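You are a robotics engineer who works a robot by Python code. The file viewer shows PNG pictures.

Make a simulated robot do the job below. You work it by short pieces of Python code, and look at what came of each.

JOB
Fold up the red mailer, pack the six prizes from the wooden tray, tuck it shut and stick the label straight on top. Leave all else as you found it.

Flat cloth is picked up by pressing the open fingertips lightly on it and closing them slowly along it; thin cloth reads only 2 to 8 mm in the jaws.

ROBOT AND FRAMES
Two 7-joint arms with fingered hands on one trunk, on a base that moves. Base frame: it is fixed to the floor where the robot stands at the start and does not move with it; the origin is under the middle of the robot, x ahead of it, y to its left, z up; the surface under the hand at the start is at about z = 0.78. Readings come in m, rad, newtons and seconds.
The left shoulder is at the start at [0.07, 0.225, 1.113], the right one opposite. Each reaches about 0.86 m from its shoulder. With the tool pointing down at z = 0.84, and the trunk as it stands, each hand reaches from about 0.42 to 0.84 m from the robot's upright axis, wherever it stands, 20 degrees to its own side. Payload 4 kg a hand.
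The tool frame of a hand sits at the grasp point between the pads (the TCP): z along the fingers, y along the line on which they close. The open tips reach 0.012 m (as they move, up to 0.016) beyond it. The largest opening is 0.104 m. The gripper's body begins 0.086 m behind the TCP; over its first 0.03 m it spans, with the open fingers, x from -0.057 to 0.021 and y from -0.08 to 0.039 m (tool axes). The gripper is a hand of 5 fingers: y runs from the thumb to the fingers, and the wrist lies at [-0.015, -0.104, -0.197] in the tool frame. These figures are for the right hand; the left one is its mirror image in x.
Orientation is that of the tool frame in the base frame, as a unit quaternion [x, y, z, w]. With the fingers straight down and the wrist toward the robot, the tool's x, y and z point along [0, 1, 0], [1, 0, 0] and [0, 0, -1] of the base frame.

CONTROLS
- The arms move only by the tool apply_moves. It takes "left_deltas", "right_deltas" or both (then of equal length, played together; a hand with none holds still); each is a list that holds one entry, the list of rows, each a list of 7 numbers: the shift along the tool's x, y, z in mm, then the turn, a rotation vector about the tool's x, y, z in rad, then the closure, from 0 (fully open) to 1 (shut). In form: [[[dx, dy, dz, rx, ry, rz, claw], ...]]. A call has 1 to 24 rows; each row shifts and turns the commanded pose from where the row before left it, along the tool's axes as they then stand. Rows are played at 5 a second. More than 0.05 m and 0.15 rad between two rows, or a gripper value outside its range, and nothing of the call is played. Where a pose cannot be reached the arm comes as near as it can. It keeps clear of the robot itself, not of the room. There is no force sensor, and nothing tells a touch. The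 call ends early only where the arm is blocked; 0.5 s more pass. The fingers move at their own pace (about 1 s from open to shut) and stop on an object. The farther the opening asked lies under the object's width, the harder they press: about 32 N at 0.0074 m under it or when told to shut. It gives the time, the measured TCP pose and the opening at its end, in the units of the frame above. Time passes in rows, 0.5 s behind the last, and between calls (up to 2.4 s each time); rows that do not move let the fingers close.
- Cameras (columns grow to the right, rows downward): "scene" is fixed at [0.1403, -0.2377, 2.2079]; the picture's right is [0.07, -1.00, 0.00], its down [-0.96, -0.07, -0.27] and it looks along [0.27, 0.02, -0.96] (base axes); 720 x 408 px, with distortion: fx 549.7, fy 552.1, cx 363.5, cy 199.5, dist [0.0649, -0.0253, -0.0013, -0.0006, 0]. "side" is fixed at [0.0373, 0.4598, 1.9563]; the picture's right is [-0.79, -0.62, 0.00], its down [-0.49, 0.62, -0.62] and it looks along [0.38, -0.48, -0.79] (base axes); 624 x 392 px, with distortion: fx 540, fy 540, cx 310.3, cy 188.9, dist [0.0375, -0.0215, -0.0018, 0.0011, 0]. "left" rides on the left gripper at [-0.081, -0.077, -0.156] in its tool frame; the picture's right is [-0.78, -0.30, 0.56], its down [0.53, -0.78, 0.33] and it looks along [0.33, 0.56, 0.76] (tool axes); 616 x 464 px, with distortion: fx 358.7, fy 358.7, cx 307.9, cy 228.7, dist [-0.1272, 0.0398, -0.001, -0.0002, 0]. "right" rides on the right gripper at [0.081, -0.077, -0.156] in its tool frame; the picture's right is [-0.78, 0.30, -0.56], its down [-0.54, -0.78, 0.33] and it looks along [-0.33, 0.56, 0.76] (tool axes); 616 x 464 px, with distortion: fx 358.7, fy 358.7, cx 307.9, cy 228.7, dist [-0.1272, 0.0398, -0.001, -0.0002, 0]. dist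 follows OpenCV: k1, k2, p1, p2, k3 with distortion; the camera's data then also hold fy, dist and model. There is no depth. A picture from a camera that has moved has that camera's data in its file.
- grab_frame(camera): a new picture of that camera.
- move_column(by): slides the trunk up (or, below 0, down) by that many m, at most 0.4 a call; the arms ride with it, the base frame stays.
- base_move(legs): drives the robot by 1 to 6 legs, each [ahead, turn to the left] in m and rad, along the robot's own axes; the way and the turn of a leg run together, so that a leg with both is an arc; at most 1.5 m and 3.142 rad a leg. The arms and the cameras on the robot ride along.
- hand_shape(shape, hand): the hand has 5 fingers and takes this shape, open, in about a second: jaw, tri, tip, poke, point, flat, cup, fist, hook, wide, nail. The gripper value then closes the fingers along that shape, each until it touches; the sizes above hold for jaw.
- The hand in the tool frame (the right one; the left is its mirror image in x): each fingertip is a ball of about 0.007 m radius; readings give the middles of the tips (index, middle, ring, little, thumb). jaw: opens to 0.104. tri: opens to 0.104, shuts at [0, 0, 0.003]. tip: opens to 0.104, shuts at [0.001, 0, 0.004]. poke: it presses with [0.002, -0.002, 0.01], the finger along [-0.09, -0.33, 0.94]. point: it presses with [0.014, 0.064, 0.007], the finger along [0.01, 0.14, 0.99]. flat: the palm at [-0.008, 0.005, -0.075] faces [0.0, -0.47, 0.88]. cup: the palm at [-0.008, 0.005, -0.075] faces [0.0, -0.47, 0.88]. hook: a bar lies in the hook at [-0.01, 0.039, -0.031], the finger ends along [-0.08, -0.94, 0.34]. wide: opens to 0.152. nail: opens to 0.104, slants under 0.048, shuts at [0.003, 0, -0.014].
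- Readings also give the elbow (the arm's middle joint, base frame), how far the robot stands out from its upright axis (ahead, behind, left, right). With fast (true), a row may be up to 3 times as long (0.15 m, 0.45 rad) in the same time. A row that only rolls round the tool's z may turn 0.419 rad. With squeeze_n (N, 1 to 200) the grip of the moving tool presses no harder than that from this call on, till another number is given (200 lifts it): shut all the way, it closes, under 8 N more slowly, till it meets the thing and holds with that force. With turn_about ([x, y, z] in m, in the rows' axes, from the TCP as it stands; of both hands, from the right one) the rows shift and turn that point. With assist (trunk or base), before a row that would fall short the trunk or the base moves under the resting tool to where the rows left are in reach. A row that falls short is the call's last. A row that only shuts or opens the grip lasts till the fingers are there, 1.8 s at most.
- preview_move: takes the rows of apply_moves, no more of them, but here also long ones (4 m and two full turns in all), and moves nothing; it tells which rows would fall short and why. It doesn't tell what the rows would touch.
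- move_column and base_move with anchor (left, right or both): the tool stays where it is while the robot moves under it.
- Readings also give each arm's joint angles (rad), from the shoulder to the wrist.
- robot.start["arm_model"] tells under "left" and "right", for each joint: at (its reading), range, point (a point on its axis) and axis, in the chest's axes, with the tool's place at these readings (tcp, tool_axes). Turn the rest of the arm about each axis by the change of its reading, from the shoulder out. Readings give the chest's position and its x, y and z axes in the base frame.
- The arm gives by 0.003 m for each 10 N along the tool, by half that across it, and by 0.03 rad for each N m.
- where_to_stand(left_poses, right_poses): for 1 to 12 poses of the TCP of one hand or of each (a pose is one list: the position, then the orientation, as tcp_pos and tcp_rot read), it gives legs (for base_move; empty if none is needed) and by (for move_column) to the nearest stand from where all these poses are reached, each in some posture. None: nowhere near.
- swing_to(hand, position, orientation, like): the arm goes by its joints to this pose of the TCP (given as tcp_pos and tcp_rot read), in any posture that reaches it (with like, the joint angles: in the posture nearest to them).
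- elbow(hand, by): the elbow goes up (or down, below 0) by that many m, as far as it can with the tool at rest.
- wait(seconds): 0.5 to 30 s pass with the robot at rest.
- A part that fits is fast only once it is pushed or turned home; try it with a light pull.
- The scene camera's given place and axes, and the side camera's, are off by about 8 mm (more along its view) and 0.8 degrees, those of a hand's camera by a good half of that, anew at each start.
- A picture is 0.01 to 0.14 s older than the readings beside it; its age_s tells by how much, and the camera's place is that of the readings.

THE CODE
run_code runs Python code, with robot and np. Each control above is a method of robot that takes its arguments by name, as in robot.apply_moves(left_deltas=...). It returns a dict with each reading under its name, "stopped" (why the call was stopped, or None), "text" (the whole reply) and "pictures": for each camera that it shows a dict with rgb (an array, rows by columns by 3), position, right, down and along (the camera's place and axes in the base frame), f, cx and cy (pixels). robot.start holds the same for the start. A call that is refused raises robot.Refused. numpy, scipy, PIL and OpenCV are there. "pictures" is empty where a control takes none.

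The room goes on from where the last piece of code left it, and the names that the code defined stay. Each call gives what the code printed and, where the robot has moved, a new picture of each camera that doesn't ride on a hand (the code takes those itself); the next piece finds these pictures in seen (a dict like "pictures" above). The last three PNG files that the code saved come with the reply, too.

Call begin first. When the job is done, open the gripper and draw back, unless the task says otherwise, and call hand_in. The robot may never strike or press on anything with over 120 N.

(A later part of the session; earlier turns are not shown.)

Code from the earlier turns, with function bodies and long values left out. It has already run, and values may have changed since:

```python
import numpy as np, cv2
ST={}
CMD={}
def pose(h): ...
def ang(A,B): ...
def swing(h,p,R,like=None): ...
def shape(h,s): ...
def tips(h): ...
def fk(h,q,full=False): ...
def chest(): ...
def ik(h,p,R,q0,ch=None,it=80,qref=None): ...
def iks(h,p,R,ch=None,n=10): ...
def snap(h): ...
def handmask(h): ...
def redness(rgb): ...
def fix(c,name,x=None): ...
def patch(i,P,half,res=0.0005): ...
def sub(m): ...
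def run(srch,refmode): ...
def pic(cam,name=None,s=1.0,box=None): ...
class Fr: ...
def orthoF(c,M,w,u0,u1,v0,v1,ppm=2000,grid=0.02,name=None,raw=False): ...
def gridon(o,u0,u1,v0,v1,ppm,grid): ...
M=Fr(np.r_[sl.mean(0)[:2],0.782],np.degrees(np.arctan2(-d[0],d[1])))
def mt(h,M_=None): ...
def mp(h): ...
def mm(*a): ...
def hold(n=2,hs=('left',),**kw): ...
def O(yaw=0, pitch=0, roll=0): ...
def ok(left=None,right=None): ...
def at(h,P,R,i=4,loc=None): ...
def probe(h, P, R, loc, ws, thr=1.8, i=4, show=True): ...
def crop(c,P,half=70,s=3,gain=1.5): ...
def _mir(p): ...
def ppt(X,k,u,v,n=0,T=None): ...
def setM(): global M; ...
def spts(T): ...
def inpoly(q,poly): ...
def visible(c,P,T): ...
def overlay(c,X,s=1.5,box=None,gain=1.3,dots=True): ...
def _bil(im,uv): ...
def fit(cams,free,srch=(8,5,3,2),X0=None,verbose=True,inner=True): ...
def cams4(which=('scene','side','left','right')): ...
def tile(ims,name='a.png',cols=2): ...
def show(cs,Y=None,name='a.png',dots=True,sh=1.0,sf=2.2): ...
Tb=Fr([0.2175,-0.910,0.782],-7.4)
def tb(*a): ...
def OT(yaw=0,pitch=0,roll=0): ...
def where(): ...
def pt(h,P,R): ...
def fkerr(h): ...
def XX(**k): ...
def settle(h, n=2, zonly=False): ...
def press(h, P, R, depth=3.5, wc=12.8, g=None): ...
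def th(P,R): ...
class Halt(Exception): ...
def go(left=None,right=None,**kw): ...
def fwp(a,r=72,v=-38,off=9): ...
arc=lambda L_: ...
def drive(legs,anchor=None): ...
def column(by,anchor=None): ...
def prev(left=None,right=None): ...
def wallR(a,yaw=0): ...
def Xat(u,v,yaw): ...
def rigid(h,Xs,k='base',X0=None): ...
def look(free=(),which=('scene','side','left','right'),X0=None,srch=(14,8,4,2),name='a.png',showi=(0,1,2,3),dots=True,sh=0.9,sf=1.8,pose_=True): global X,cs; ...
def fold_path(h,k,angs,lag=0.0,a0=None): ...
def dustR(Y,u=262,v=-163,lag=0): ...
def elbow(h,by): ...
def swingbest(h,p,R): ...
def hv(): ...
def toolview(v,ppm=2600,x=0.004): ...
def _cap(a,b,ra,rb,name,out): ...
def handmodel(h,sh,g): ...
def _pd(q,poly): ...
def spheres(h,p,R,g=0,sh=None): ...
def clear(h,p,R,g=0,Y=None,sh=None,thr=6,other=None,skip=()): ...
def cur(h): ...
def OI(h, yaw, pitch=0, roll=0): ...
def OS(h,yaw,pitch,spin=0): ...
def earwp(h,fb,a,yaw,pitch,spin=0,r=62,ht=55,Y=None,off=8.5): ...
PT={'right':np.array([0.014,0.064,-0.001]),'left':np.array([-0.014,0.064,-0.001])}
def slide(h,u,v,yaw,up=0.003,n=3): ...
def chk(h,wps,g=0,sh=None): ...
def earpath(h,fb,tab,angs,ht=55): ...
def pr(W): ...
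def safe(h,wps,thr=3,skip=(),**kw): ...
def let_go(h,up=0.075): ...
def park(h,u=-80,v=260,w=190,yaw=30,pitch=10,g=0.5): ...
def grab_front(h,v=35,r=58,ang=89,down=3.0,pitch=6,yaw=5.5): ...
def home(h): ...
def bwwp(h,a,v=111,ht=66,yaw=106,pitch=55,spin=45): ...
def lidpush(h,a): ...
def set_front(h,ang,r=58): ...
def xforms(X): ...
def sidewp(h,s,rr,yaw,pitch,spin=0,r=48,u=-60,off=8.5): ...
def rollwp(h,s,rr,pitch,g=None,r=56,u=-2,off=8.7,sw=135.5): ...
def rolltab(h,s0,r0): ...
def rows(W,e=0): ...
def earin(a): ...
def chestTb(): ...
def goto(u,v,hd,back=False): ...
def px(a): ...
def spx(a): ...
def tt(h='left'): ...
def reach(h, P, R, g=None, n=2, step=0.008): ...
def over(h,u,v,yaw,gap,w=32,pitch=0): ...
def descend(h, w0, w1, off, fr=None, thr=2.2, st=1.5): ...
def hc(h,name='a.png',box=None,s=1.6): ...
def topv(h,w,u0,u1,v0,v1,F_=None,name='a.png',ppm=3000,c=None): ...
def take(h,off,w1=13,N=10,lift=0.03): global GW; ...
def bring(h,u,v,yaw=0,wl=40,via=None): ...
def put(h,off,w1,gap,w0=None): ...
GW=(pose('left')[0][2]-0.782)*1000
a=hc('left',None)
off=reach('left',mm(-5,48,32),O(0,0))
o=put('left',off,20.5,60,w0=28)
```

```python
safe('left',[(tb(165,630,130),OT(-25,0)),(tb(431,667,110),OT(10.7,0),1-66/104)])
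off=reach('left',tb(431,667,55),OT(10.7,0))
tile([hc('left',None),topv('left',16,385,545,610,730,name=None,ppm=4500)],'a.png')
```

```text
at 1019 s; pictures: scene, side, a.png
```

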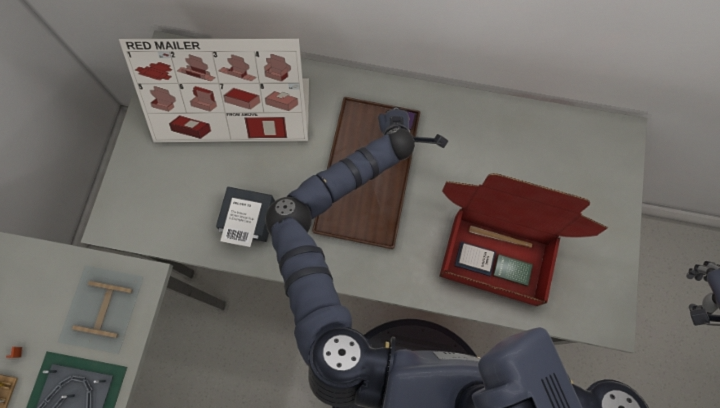

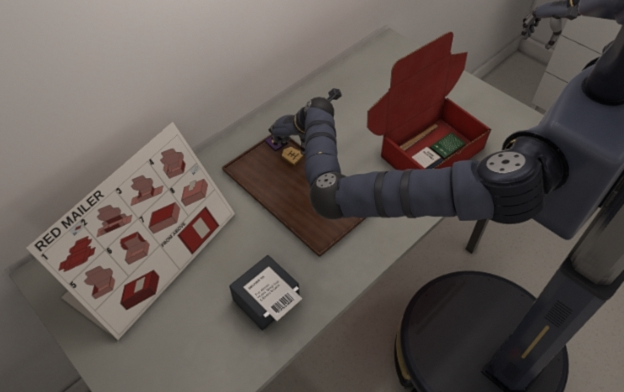

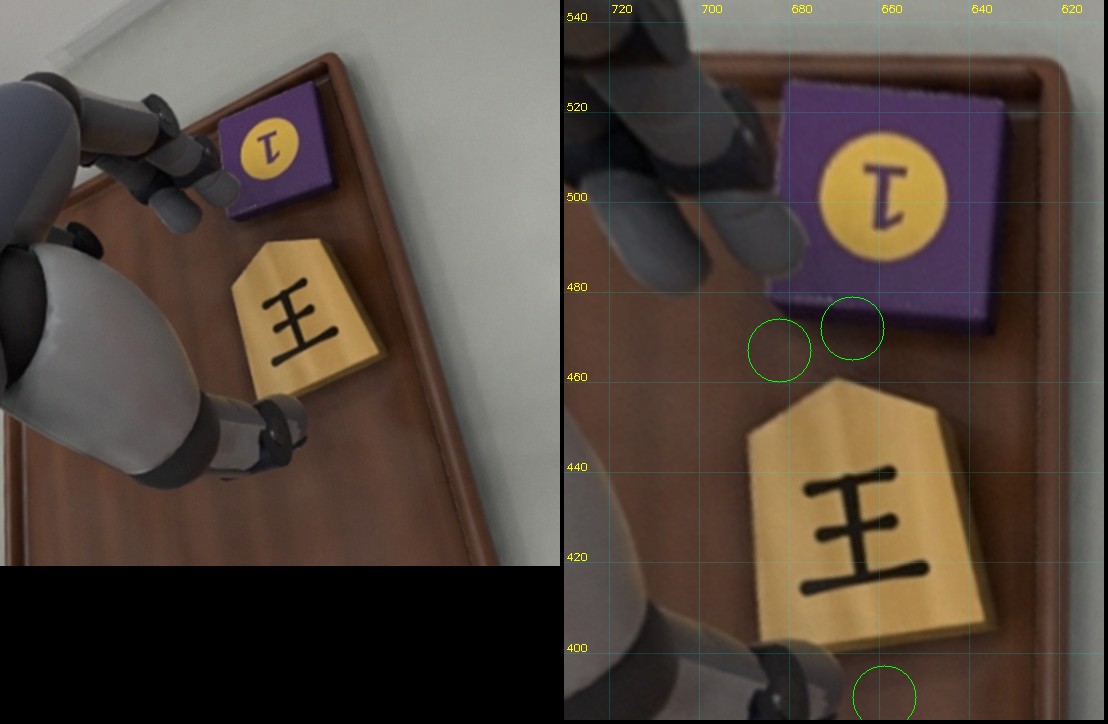

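```python
off=reach('left',tb(429,663,30),OT(8.5,0),1-65/104)
print(tt())
descend('left',22,14,off,st=2)
print(tt())
tile([hc('left',None),topv('left',14,375,535,610,730,name=None,ppm=4500)],'a.png')
```

```text
[470.6 660.9  25.  466.4 677.3  24.9 388.3 657.   25.7]
22.0:-1.2 20.0:-1.5 18.0:-1.0 16.0:-1.5 14.0:0.0 
[469.2 658.3  10.  466.3 675.2   9.3 387.  654.4  10.5]
at 1024 s; pictures: scene, side, a.png
```

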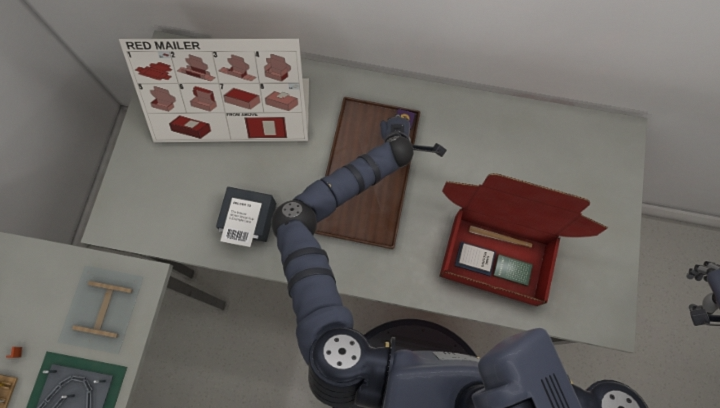

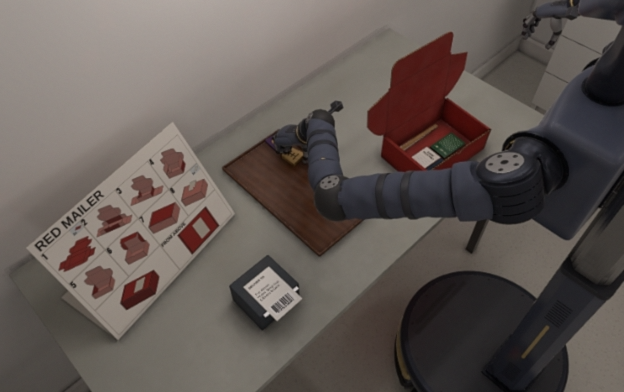

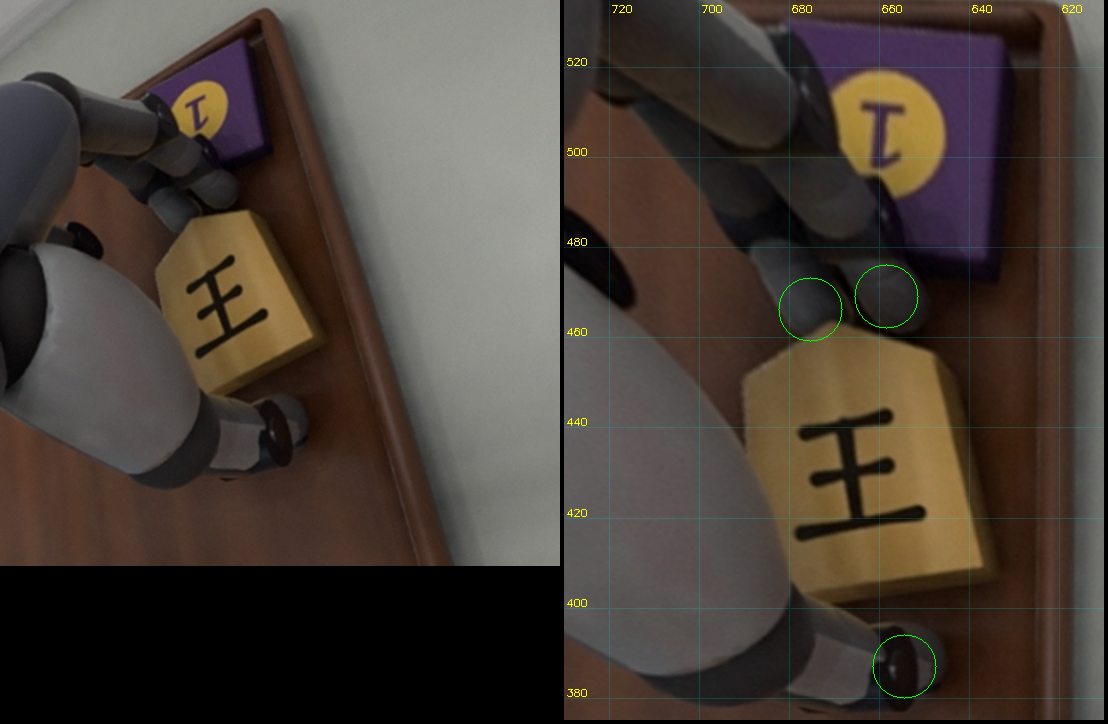

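```python
d=Tb.R@np.array([0.0005,0.0042,0.0007])
go(left=[(CMD['left'][0]+d,None)]*2,quiet=True);print(tt())
go(left=[(None,None,1.0)],squeeze_n=8,quiet=True);hold(4,('left',));print('gap',ST['left_finger_gap'],tt())
GW=(pose('left')[0][2]-0.782)*1000
a=hc('left',None)
if ST['left_finger_gap']>0.045:
    go(left=[(CMD['left'][0]+[0,0,0.008],None),(CMD['left'][0]+[0,0,0.03],None)],step=0.005,quiet=True);print('gap',ST['left_finger_gap'],GW,tt())
tile([a,hc('left',None)],'a.png')
```

```text
[469.3 662.7  12.2 468.1 680.   11.7 389.3 657.8  12.5]
gap 0.05 [464.7 661.2  11.4 461.4 678.4  11.3 398.8 659.7  12.7]
gap 0.0493 15.499999999999957 [462.4 663.4  40.1 458.4 681.1  40.3 396.5 661.9  41.5]
at 1029 s; pictures: scene, side, a.png
```

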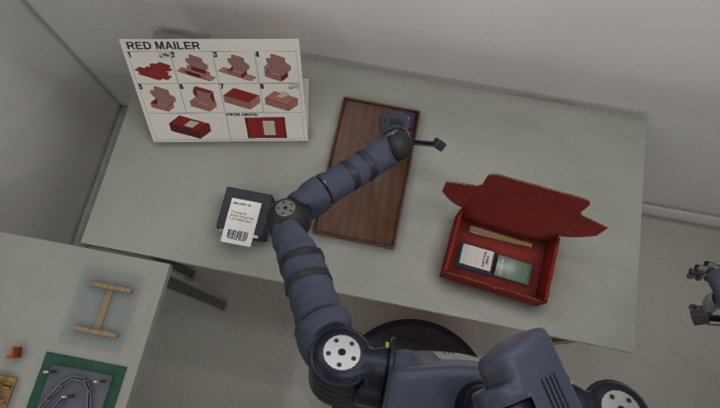

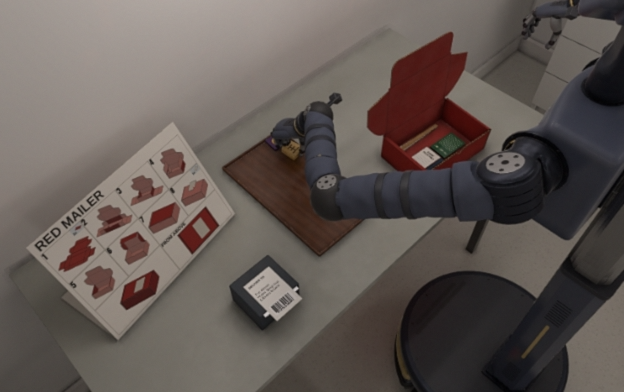

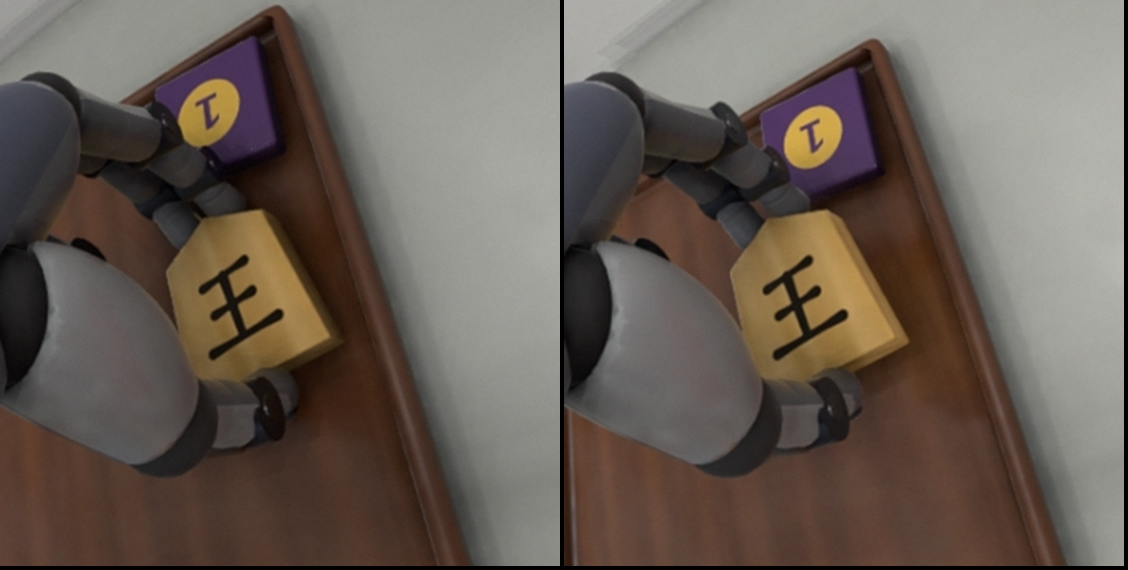

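```python
go(left=[(CMD['left'][0]+[0,0,0.02],None)],step=0.005,quiet=True);hold(3,('left',));print(ST['left_finger_gap'])
assert ST['left_finger_gap']>0.047
off=bring('left',-10,-47,0,wl=40)
print(ST['left_finger_gap'])
tile([hc('left',None),topv('left',14,-90,90,-130,130,F_=M,name=None,ppm=2500)],'a.png')
```

```text
0.0493
gap 0.049
0.0492
at 1045 s; pictures: scene, side, a.png
```

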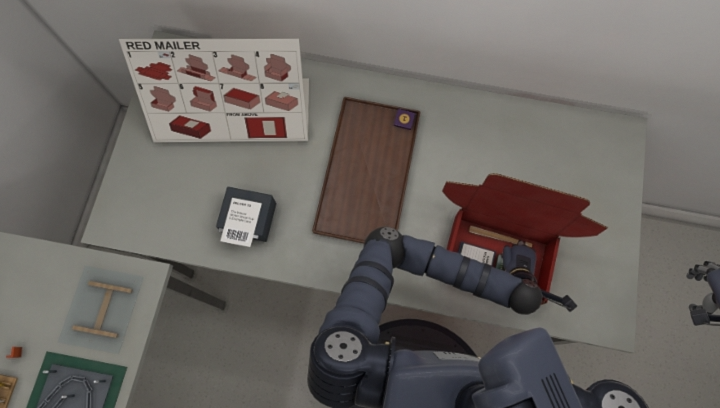

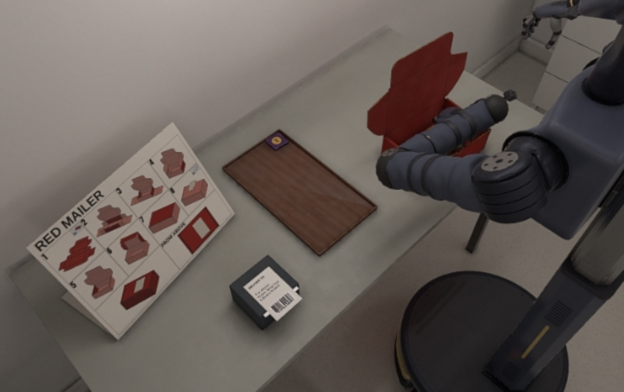

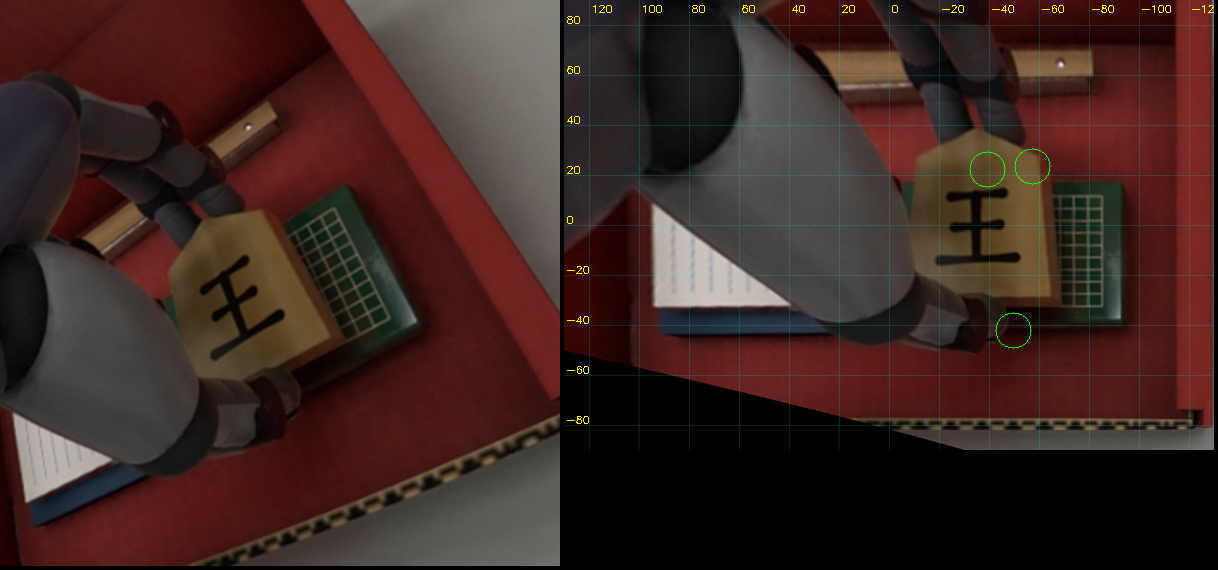

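```python
o=put('left',off,24.5,63,w0=34)
tile([o,topv('left',22,-90,90,-130,130,F_=M,name=None,ppm=2500)],'a.png')
```

```text
34.0:1.5 31.5:1.2 29.0:0.8 26.5:1.1 24.5:1.3 
gap 0.0638
at 1052 s; pictures: scene, side, a.png
```

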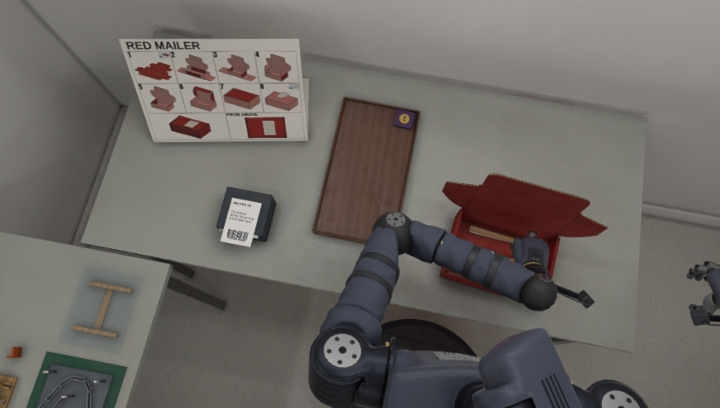

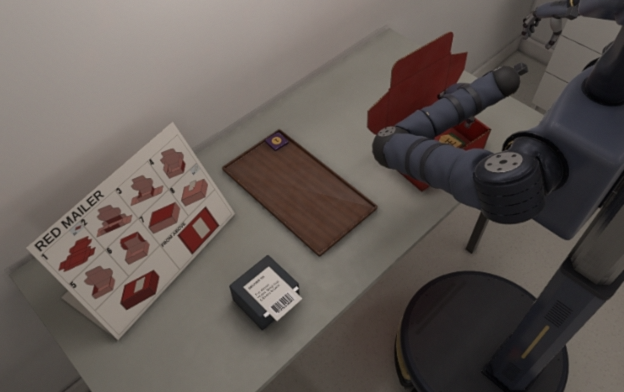

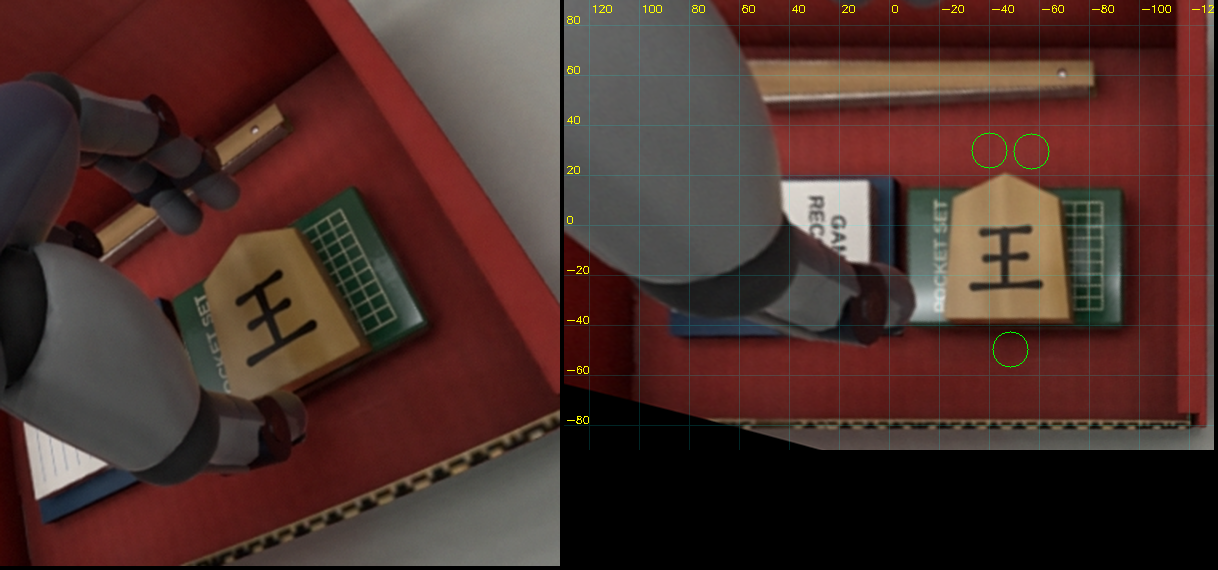

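```python
g=1-66/104
safe('left',[(mm(-10,48,135),O(0,0)),(tb(165,630,135),OT(-25,0)),(tb(420,670,130),OT(-70,0),g),(tb(502,670,100),OT(-94,0),g)])
off=reach('left',tb(502,670,36),OT(-94,0),step=0.012)
print(tt(),np.round(ST['left_joint angles'],2))
tile([hc('left',None),topv('left',13,455,555,605,725,name=None,ppm=5000)],'a.png')
```

```text
left hand would fall short: row 4 (row 4: the arm is stretched; short by 0.049 m and 0.227 rad; no clear posture reaches the last pose from here; it does with the base 0.2 m ahead and 0.0 to the left; with assist the robot looks for a place from which the rows are in reach)
left fingertips at the last pose, as now bent (base frame): [[0.785, -0.347, 0.876], [0.802, -0.35, 0.876], [0.827, -0.308, 0.936], [0.839, -0.308, 0.942], [0.809, -0.271, 0.877]]
Traceback (most recent call last):
  File "code131", line 3, in <module>
    safe('left',[(mm(-10,48,135),O(0,0)),(tb(165,630,135),OT(-25,0)),(tb(420,670,130),OT(-70,0),g),(tb(502,670,100),OT(-94,0),g)])
    ~~~~^^^^^^^^^^^^^^^^^^^^^^^^^^^^^^^^^^^^^^^^^^^^^^^^^^^^^^^^^^^^^^^^^^^^^^^^^^^^^^^^^^^^^^^^^^^^^^^^^^^^^^^^^^^^^^^^^^^^^^^^^^
Halt: preview
at 1052 s; pictures: scene, side
```

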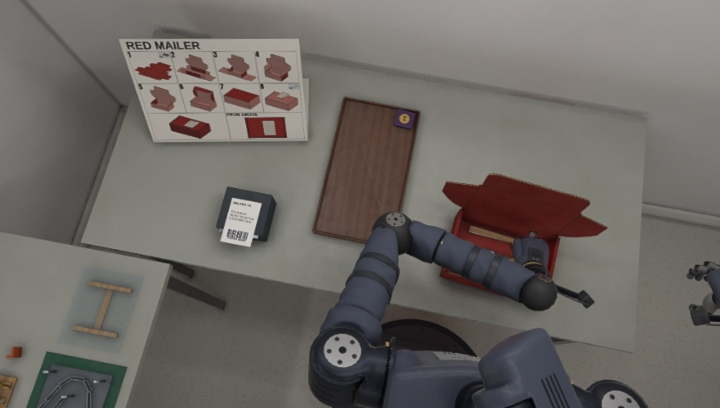

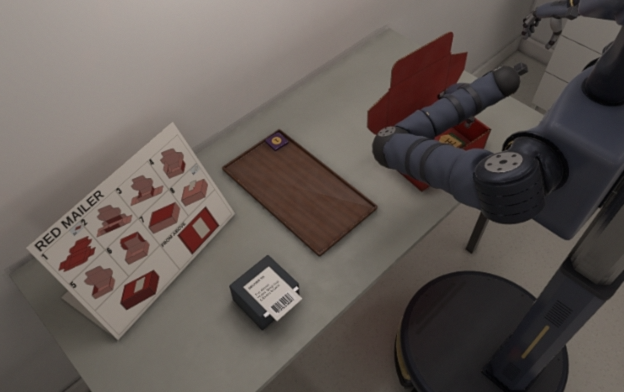

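```python
safe('left',[(mm(-10,48,135),O(0,0)),(tb(165,630,135),OT(-25,0)),(tb(400,660,130),OT(0,0))])
shape('left','point')
R=OT(0,0)
P=at('left',tb(505,629,40),R,loc=PT['left'])
print(PT)
safe('left',[(P+[0,0,0.04],R,0)])
off=reach('left',P,R,0)
print(np.round(Tb.inv(tips('left'))*1000,1))
tile([hc('left',None),topv('left',13,455,555,605,725,name=None,ppm=5000)],'a.png')
```

```text
left point [[-0.0139, 0.065, -0.0007], [0.0101, -0.0084, -0.0512], [0.0249, -0.0096, -0.0573], [0.0367, -0.0102, -0.0614], [-0.0185, 0.033, -0.0271]] 0.0
{'right': array([ 0.014,  0.064, -0.001]), 'left': array([-0.014,  0.064, -0.001])}
[[504.  628.2  37.5]
 [434.6 653.2  96. ]
 [432.  667.4 101.2]
 [431.8 679.5 105.8]
 [472.9 624.6  65.5]]
at 1063 s; pictures: scene, side, a.png
```

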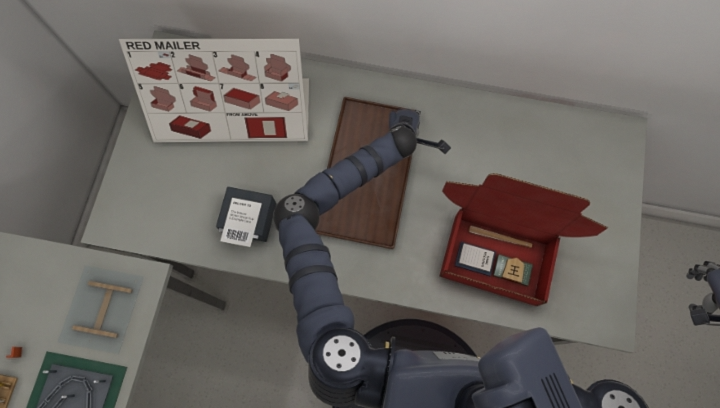

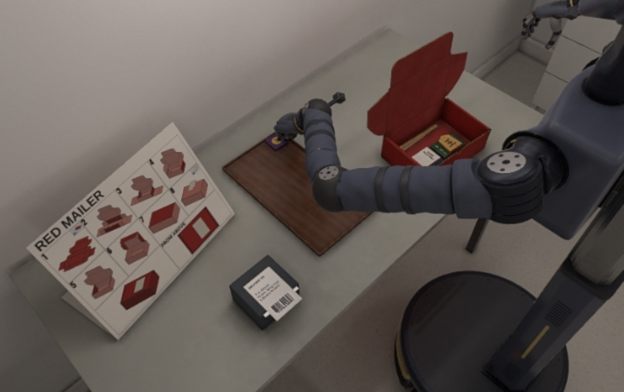

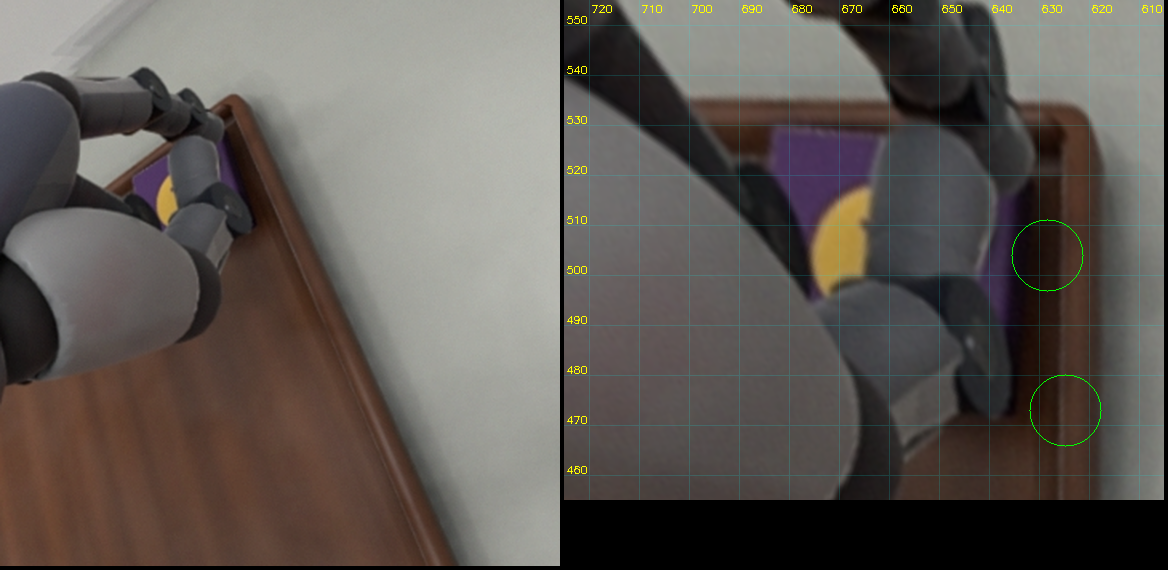

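```python
def fp(u,v,w,R=None): 
    R=OT(0,0) if R is None else R
    return at('left',tb(u,v,w),R,loc=PT['left'])
off=reach('left',fp(506,631.5,25),R,0)
def ft(): return np.round(Tb.inv(tips('left'))[0]*1000,1)
for u,v,w in [(506,631.5,21),(506,631.5,18.5),(506,631.5,16.5),(506,632.5,15),(506,634,14),(506,636,13),(506,639,12.5),(506,645,12.5)]:
    go(left=[(fp(u,v,w)+off,None)]*2,step=0.004,quiet=True);q=ft();print((u,v,w),q)
    if q[2]-w>5: break
tile([hc('left',None),topv('left',13,455,555,605,725,name=None,ppm=5000)],'a.png')
```

```text
(506, 631.5, 21) [503.8 630.   18.4]
(506, 631.5, 18.5) [503.7 629.3  16.4]
(506, 631.5, 16.5) [505.4 629.7  16. ]
(506, 632.5, 15) [505.5 629.8  16. ]
(506, 634, 14) [505.6 628.6  16.5]
(506, 636, 13) [505.4 631.9  17.2]
(506, 639, 12.5) [503.2 638.   11. ]
(506, 645, 12.5) [504.5 644.4  11. ]
at 1072 s; pictures: scene, side, a.png
```

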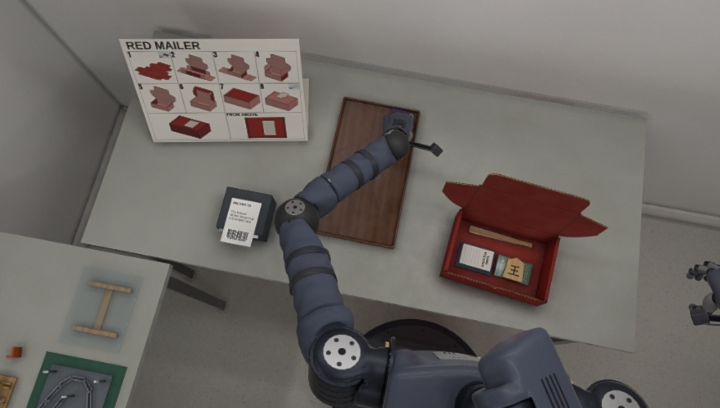

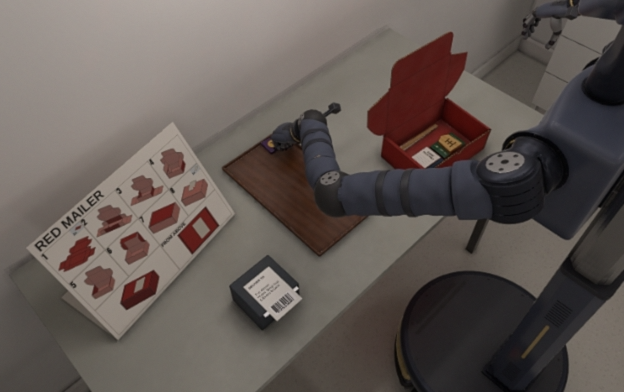

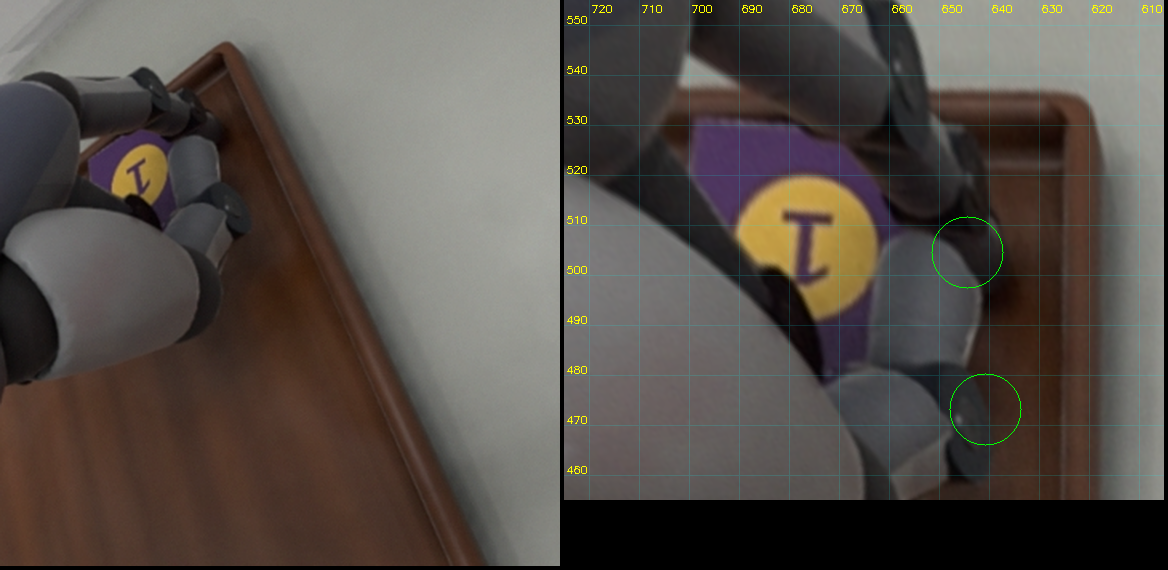

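```python
for u,v,w in [(506,642,13),(518,642,13),(519,650,13),(519,657,13),(518,664,13)]:
    go(left=[(fp(u,v,w)+off,None)]*2,step=0.004,quiet=True);q=ft();print((u,v,w),q)
    if q[2]-w>3: break
c=pic('side');c2=pic('scene')
tile([hc('left',None),topv('left',13,445,555,615,735,name=None,ppm=5000)],'a.png')
```

```text
(506, 642, 13) [504.5 640.   11.4]
(518, 642, 13) [515.5 639.9  12.2]
(519, 650, 13) [517.4 647.4  13. ]
(519, 657, 13) [515.4 656.   11.7]
(518, 664, 13) [514.8 663.4  11.5]
at 1076 s; pictures: scene, side, a.png
```

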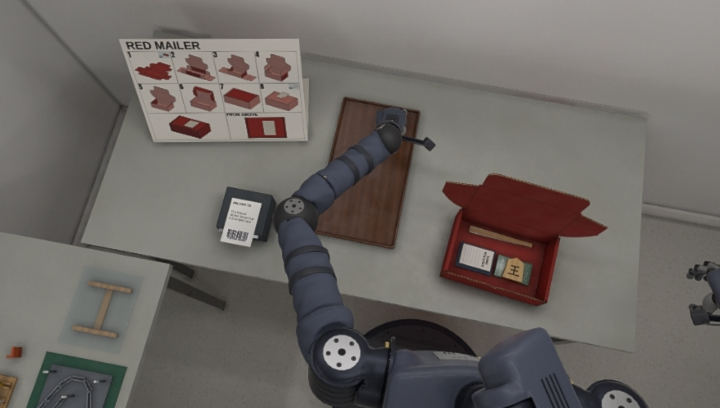

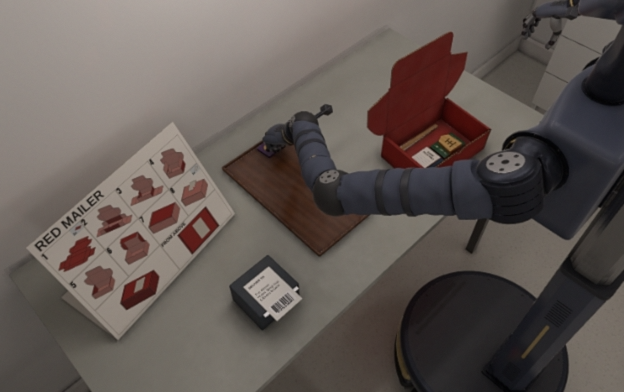

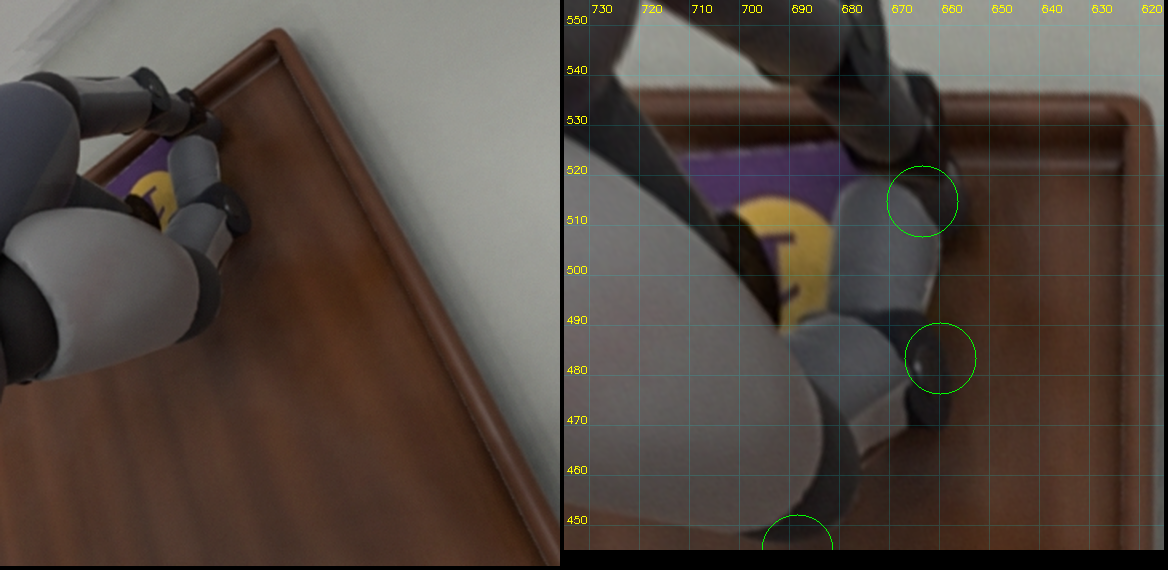

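```python
for u,v,w in [(517,672,13),(515,680,13),(511,688,13),(505,696,13),(497,704,13),(489,711,13)]:
    go(left=[(fp(u,v,w)+off,None)]*2,step=0.004,quiet=True);q=ft();print((u,v,w),q)
    if q[2]-w>3: break
go(left=[(fp(492,706,14)+off,None),(fp(492,706,70)+off,None)],step=0.012,quiet=True)
shape('left','tri')
go(left=[(tb(470,725,70),OT(-30,0),0.3)],quiet=True);hold(2,('left',))
tile([hc('left',None),topv('left',13,415,545,660,790,name=None,ppm=4500)],'a.png')
```

```text
(517, 672, 13) [512.9 670.5  10.7]
(515, 680, 13) [512.  676.9  11. ]
(511, 688, 13) [511.  685.4  12.1]
(505, 696, 13) [501.6 694.2  12.7]
(497, 704, 13) [494.8 701.8  12.3]
(489, 711, 13) [488.3 709.6  11.3]
left tri [[-0.0088, 0.0587, 0.0033], [0.0095, 0.0558, 0.0039], [0.0249, -0.0082, -0.058], [0.0363, -0.0088, -0.0648], [-0.0014, -0.056, 0.003]] 0.0954
at 1087 s; pictures: scene, side, a.png
```

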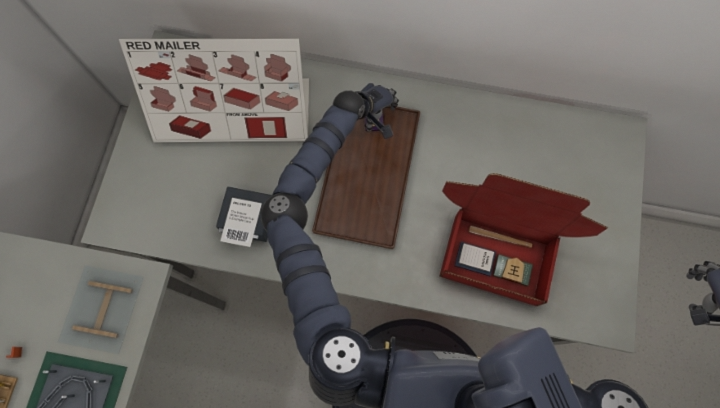

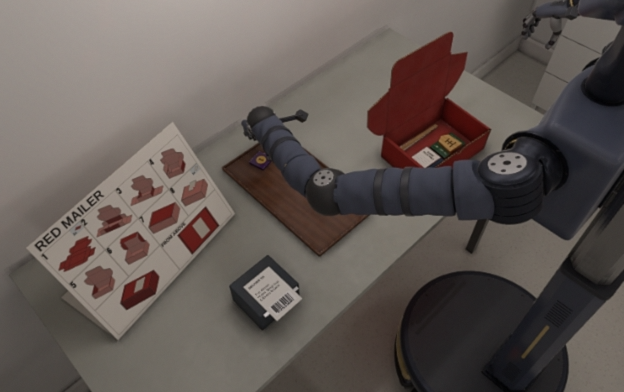

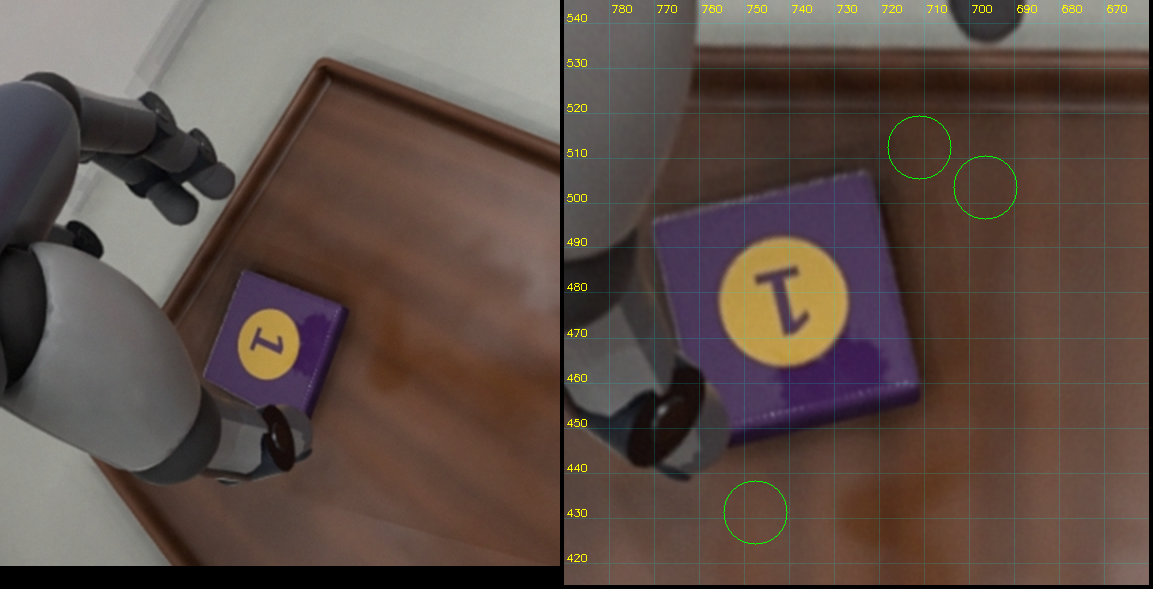

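```python
off=reach('left',tb(479,740,55),OT(13,0),1-59/104)
off=reach('left',tb(479,740,29),OT(13,0))
print(tt())
descend('left',22,14,off,st=2)
print(tt())
tile([hc('left',None),topv('left',13,415,545,680,810,name=None,ppm=4500)],'a.png')
```

```text
[514.2 738.1  24.5 511.5 755.7  25.3 441.4 730.6  25.3]
22.0:0.4 20.0:0.8 18.0:-0.5 16.0:-0.6 14.0:0.9 
[513.6 739.   10.9 510.9 756.5  11.8 440.8 731.4  11.6]
at 1096 s; pictures: scene, side, a.png
```

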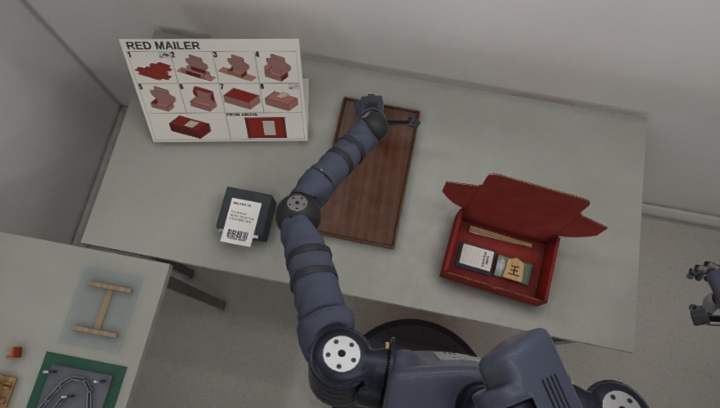

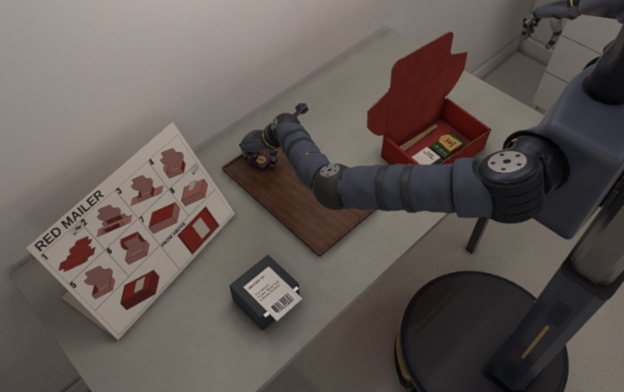

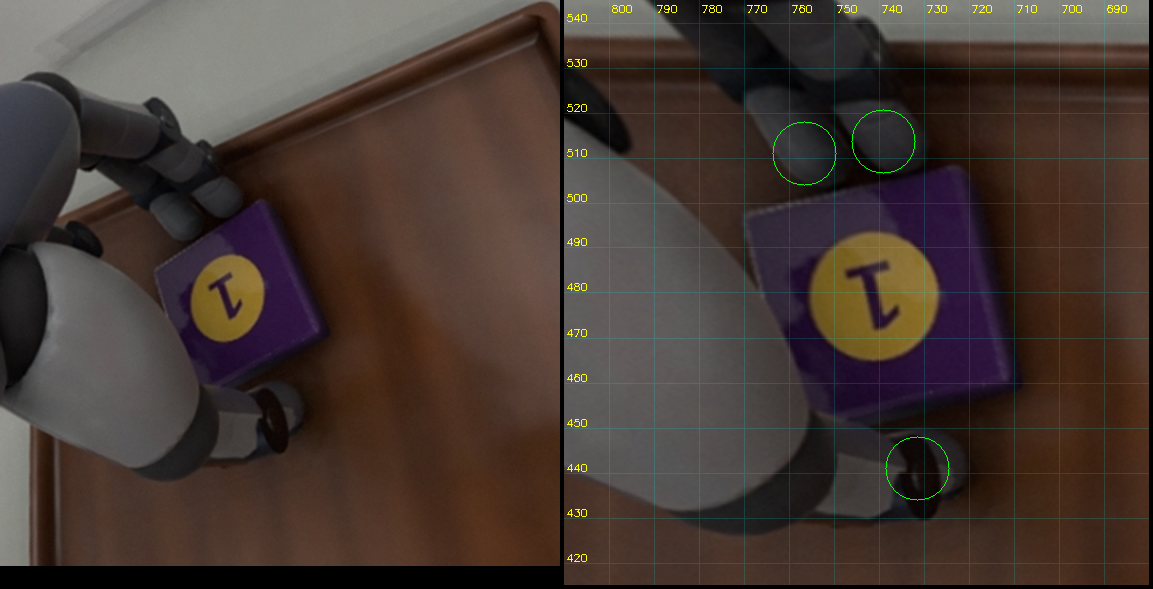

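```python
go(left=[(CMD['left'][0]+[0,0,-0.001],None)],quiet=True)
go(left=[(None,None,1.0)],squeeze_n=8,quiet=True);hold(4,('left',));print('gap',ST['left_finger_gap'],tt())
GW=(pose('left')[0][2]-0.782)*1000
a=hc('left',None)
if ST['left_finger_gap']>0.042:
    go(left=[(CMD['left'][0]+[0,0,0.008],None),(CMD['left'][0]+[0,0,0.03],None)],step=0.005,quiet=True);print('gap',ST['left_finger_gap'],GW,tt())
tile([a,hc('left',None)],'a.png')
```

```text
gap 0.0444 [507.2 736.1  10.5 504.2 753.1  10.3 446.8 731.8  11.7]
gap 0.0435 14.499999999999957 [507.3 734.9  37.7 504.3 751.9  37.5 446.9 730.5  39. ]
at 1100 s; pictures: scene, side, a.png
```

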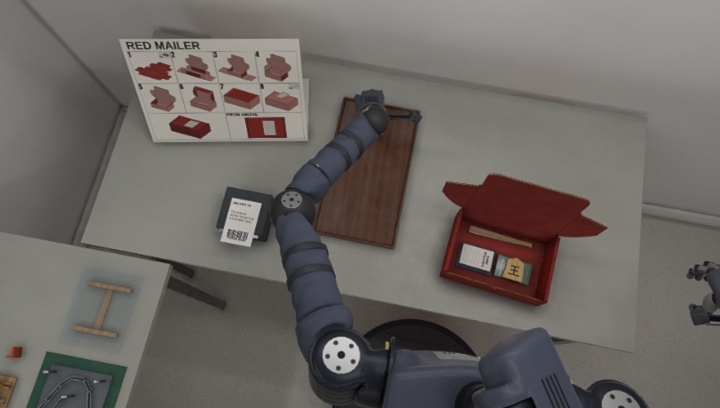

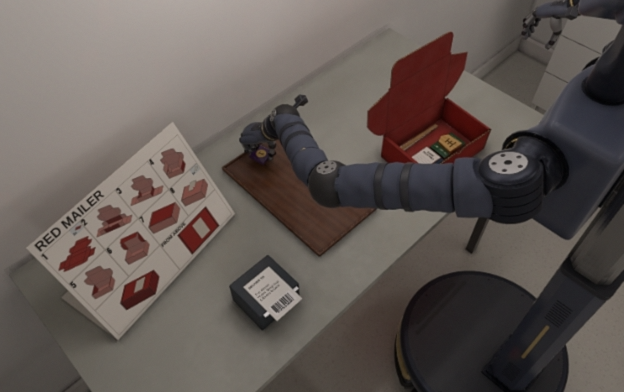

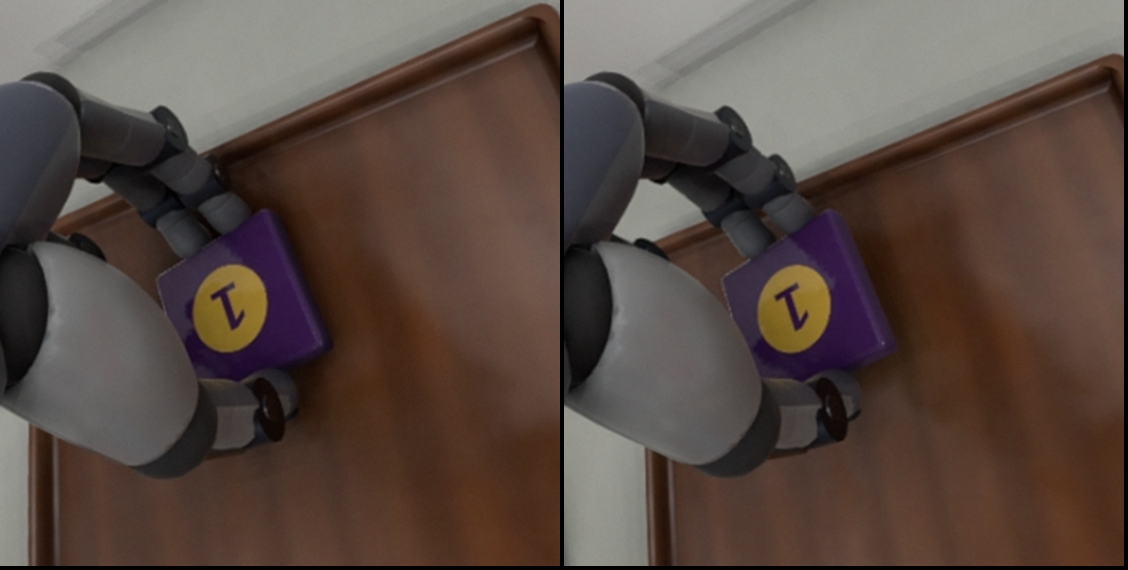

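```python
go(left=[(CMD['left'][0]+[0,0,0.02],None)],step=0.005,quiet=True);hold(3,('left',));print(ST['left_finger_gap'])
assert ST['left_finger_gap']>0.0415
off=bring('left',-6,44,0,wl=44)
print(ST['left_finger_gap'])
tile([hc('left',None),topv('left',19,-90,90,-130,130,F_=M,name=None,ppm=2500)],'a.png')
```

```text
0.0446
gap 0.0436
0.0436
at 1116 s; pictures: scene, side, a.png
```

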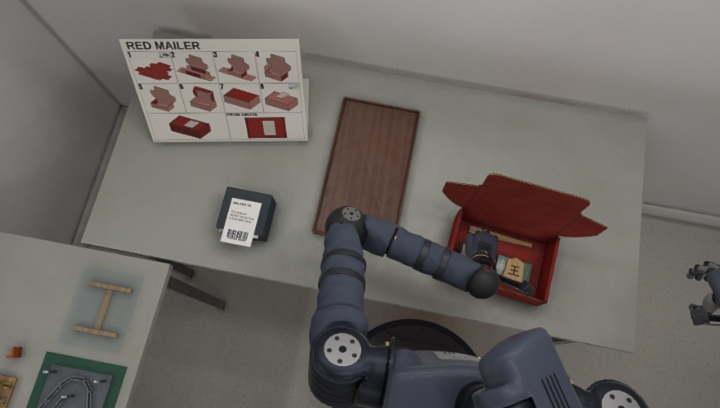

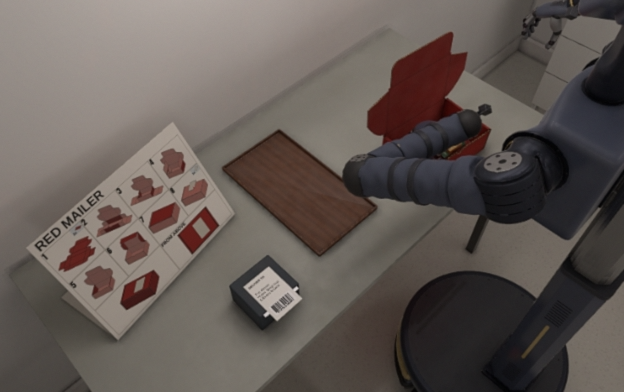

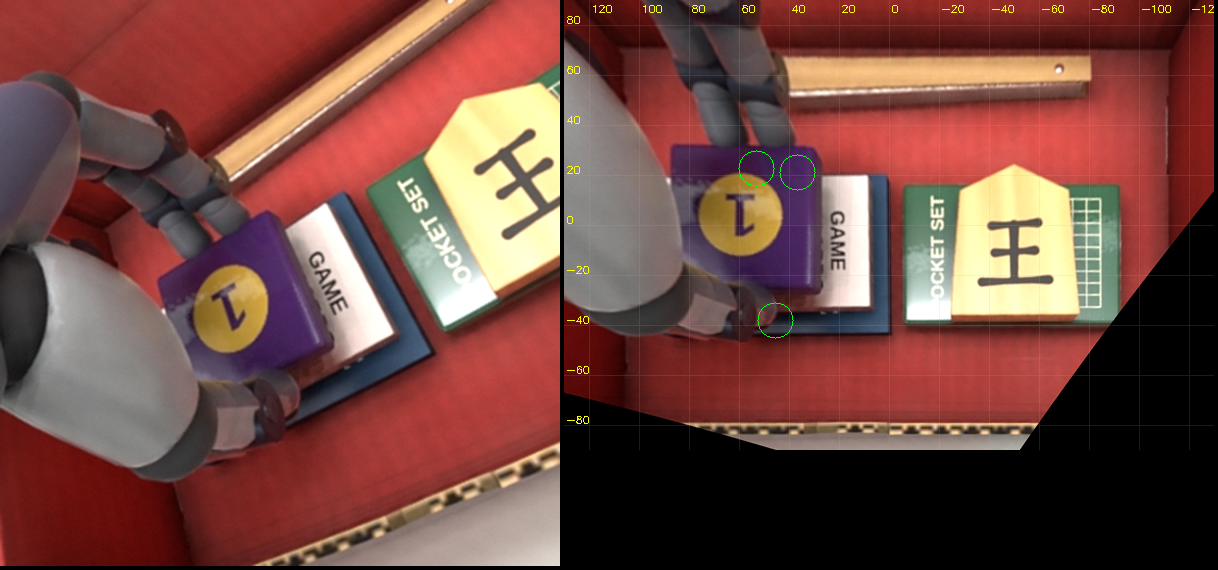

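```python
o=put('left',off,27.5,58,w0=37)
tile([o,topv('left',24,-90,90,-130,130,F_=M,name=None,ppm=2500)],'a.png')
safe('left',[(mm(-60,230,170),O(-20,10))])
shape('left','jaw')
import builtins
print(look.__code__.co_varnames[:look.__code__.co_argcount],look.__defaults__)
```

```text
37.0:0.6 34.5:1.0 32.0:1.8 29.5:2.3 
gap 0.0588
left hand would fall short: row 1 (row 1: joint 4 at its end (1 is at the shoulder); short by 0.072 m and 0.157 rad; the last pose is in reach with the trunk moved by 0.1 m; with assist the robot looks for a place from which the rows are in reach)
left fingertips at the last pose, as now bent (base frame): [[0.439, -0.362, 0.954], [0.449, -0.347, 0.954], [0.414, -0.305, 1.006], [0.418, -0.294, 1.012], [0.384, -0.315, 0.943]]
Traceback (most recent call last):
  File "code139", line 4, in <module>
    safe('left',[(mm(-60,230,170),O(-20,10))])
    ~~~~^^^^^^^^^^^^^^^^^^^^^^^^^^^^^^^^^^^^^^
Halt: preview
at 1123 s; pictures: scene, side, a.png
```

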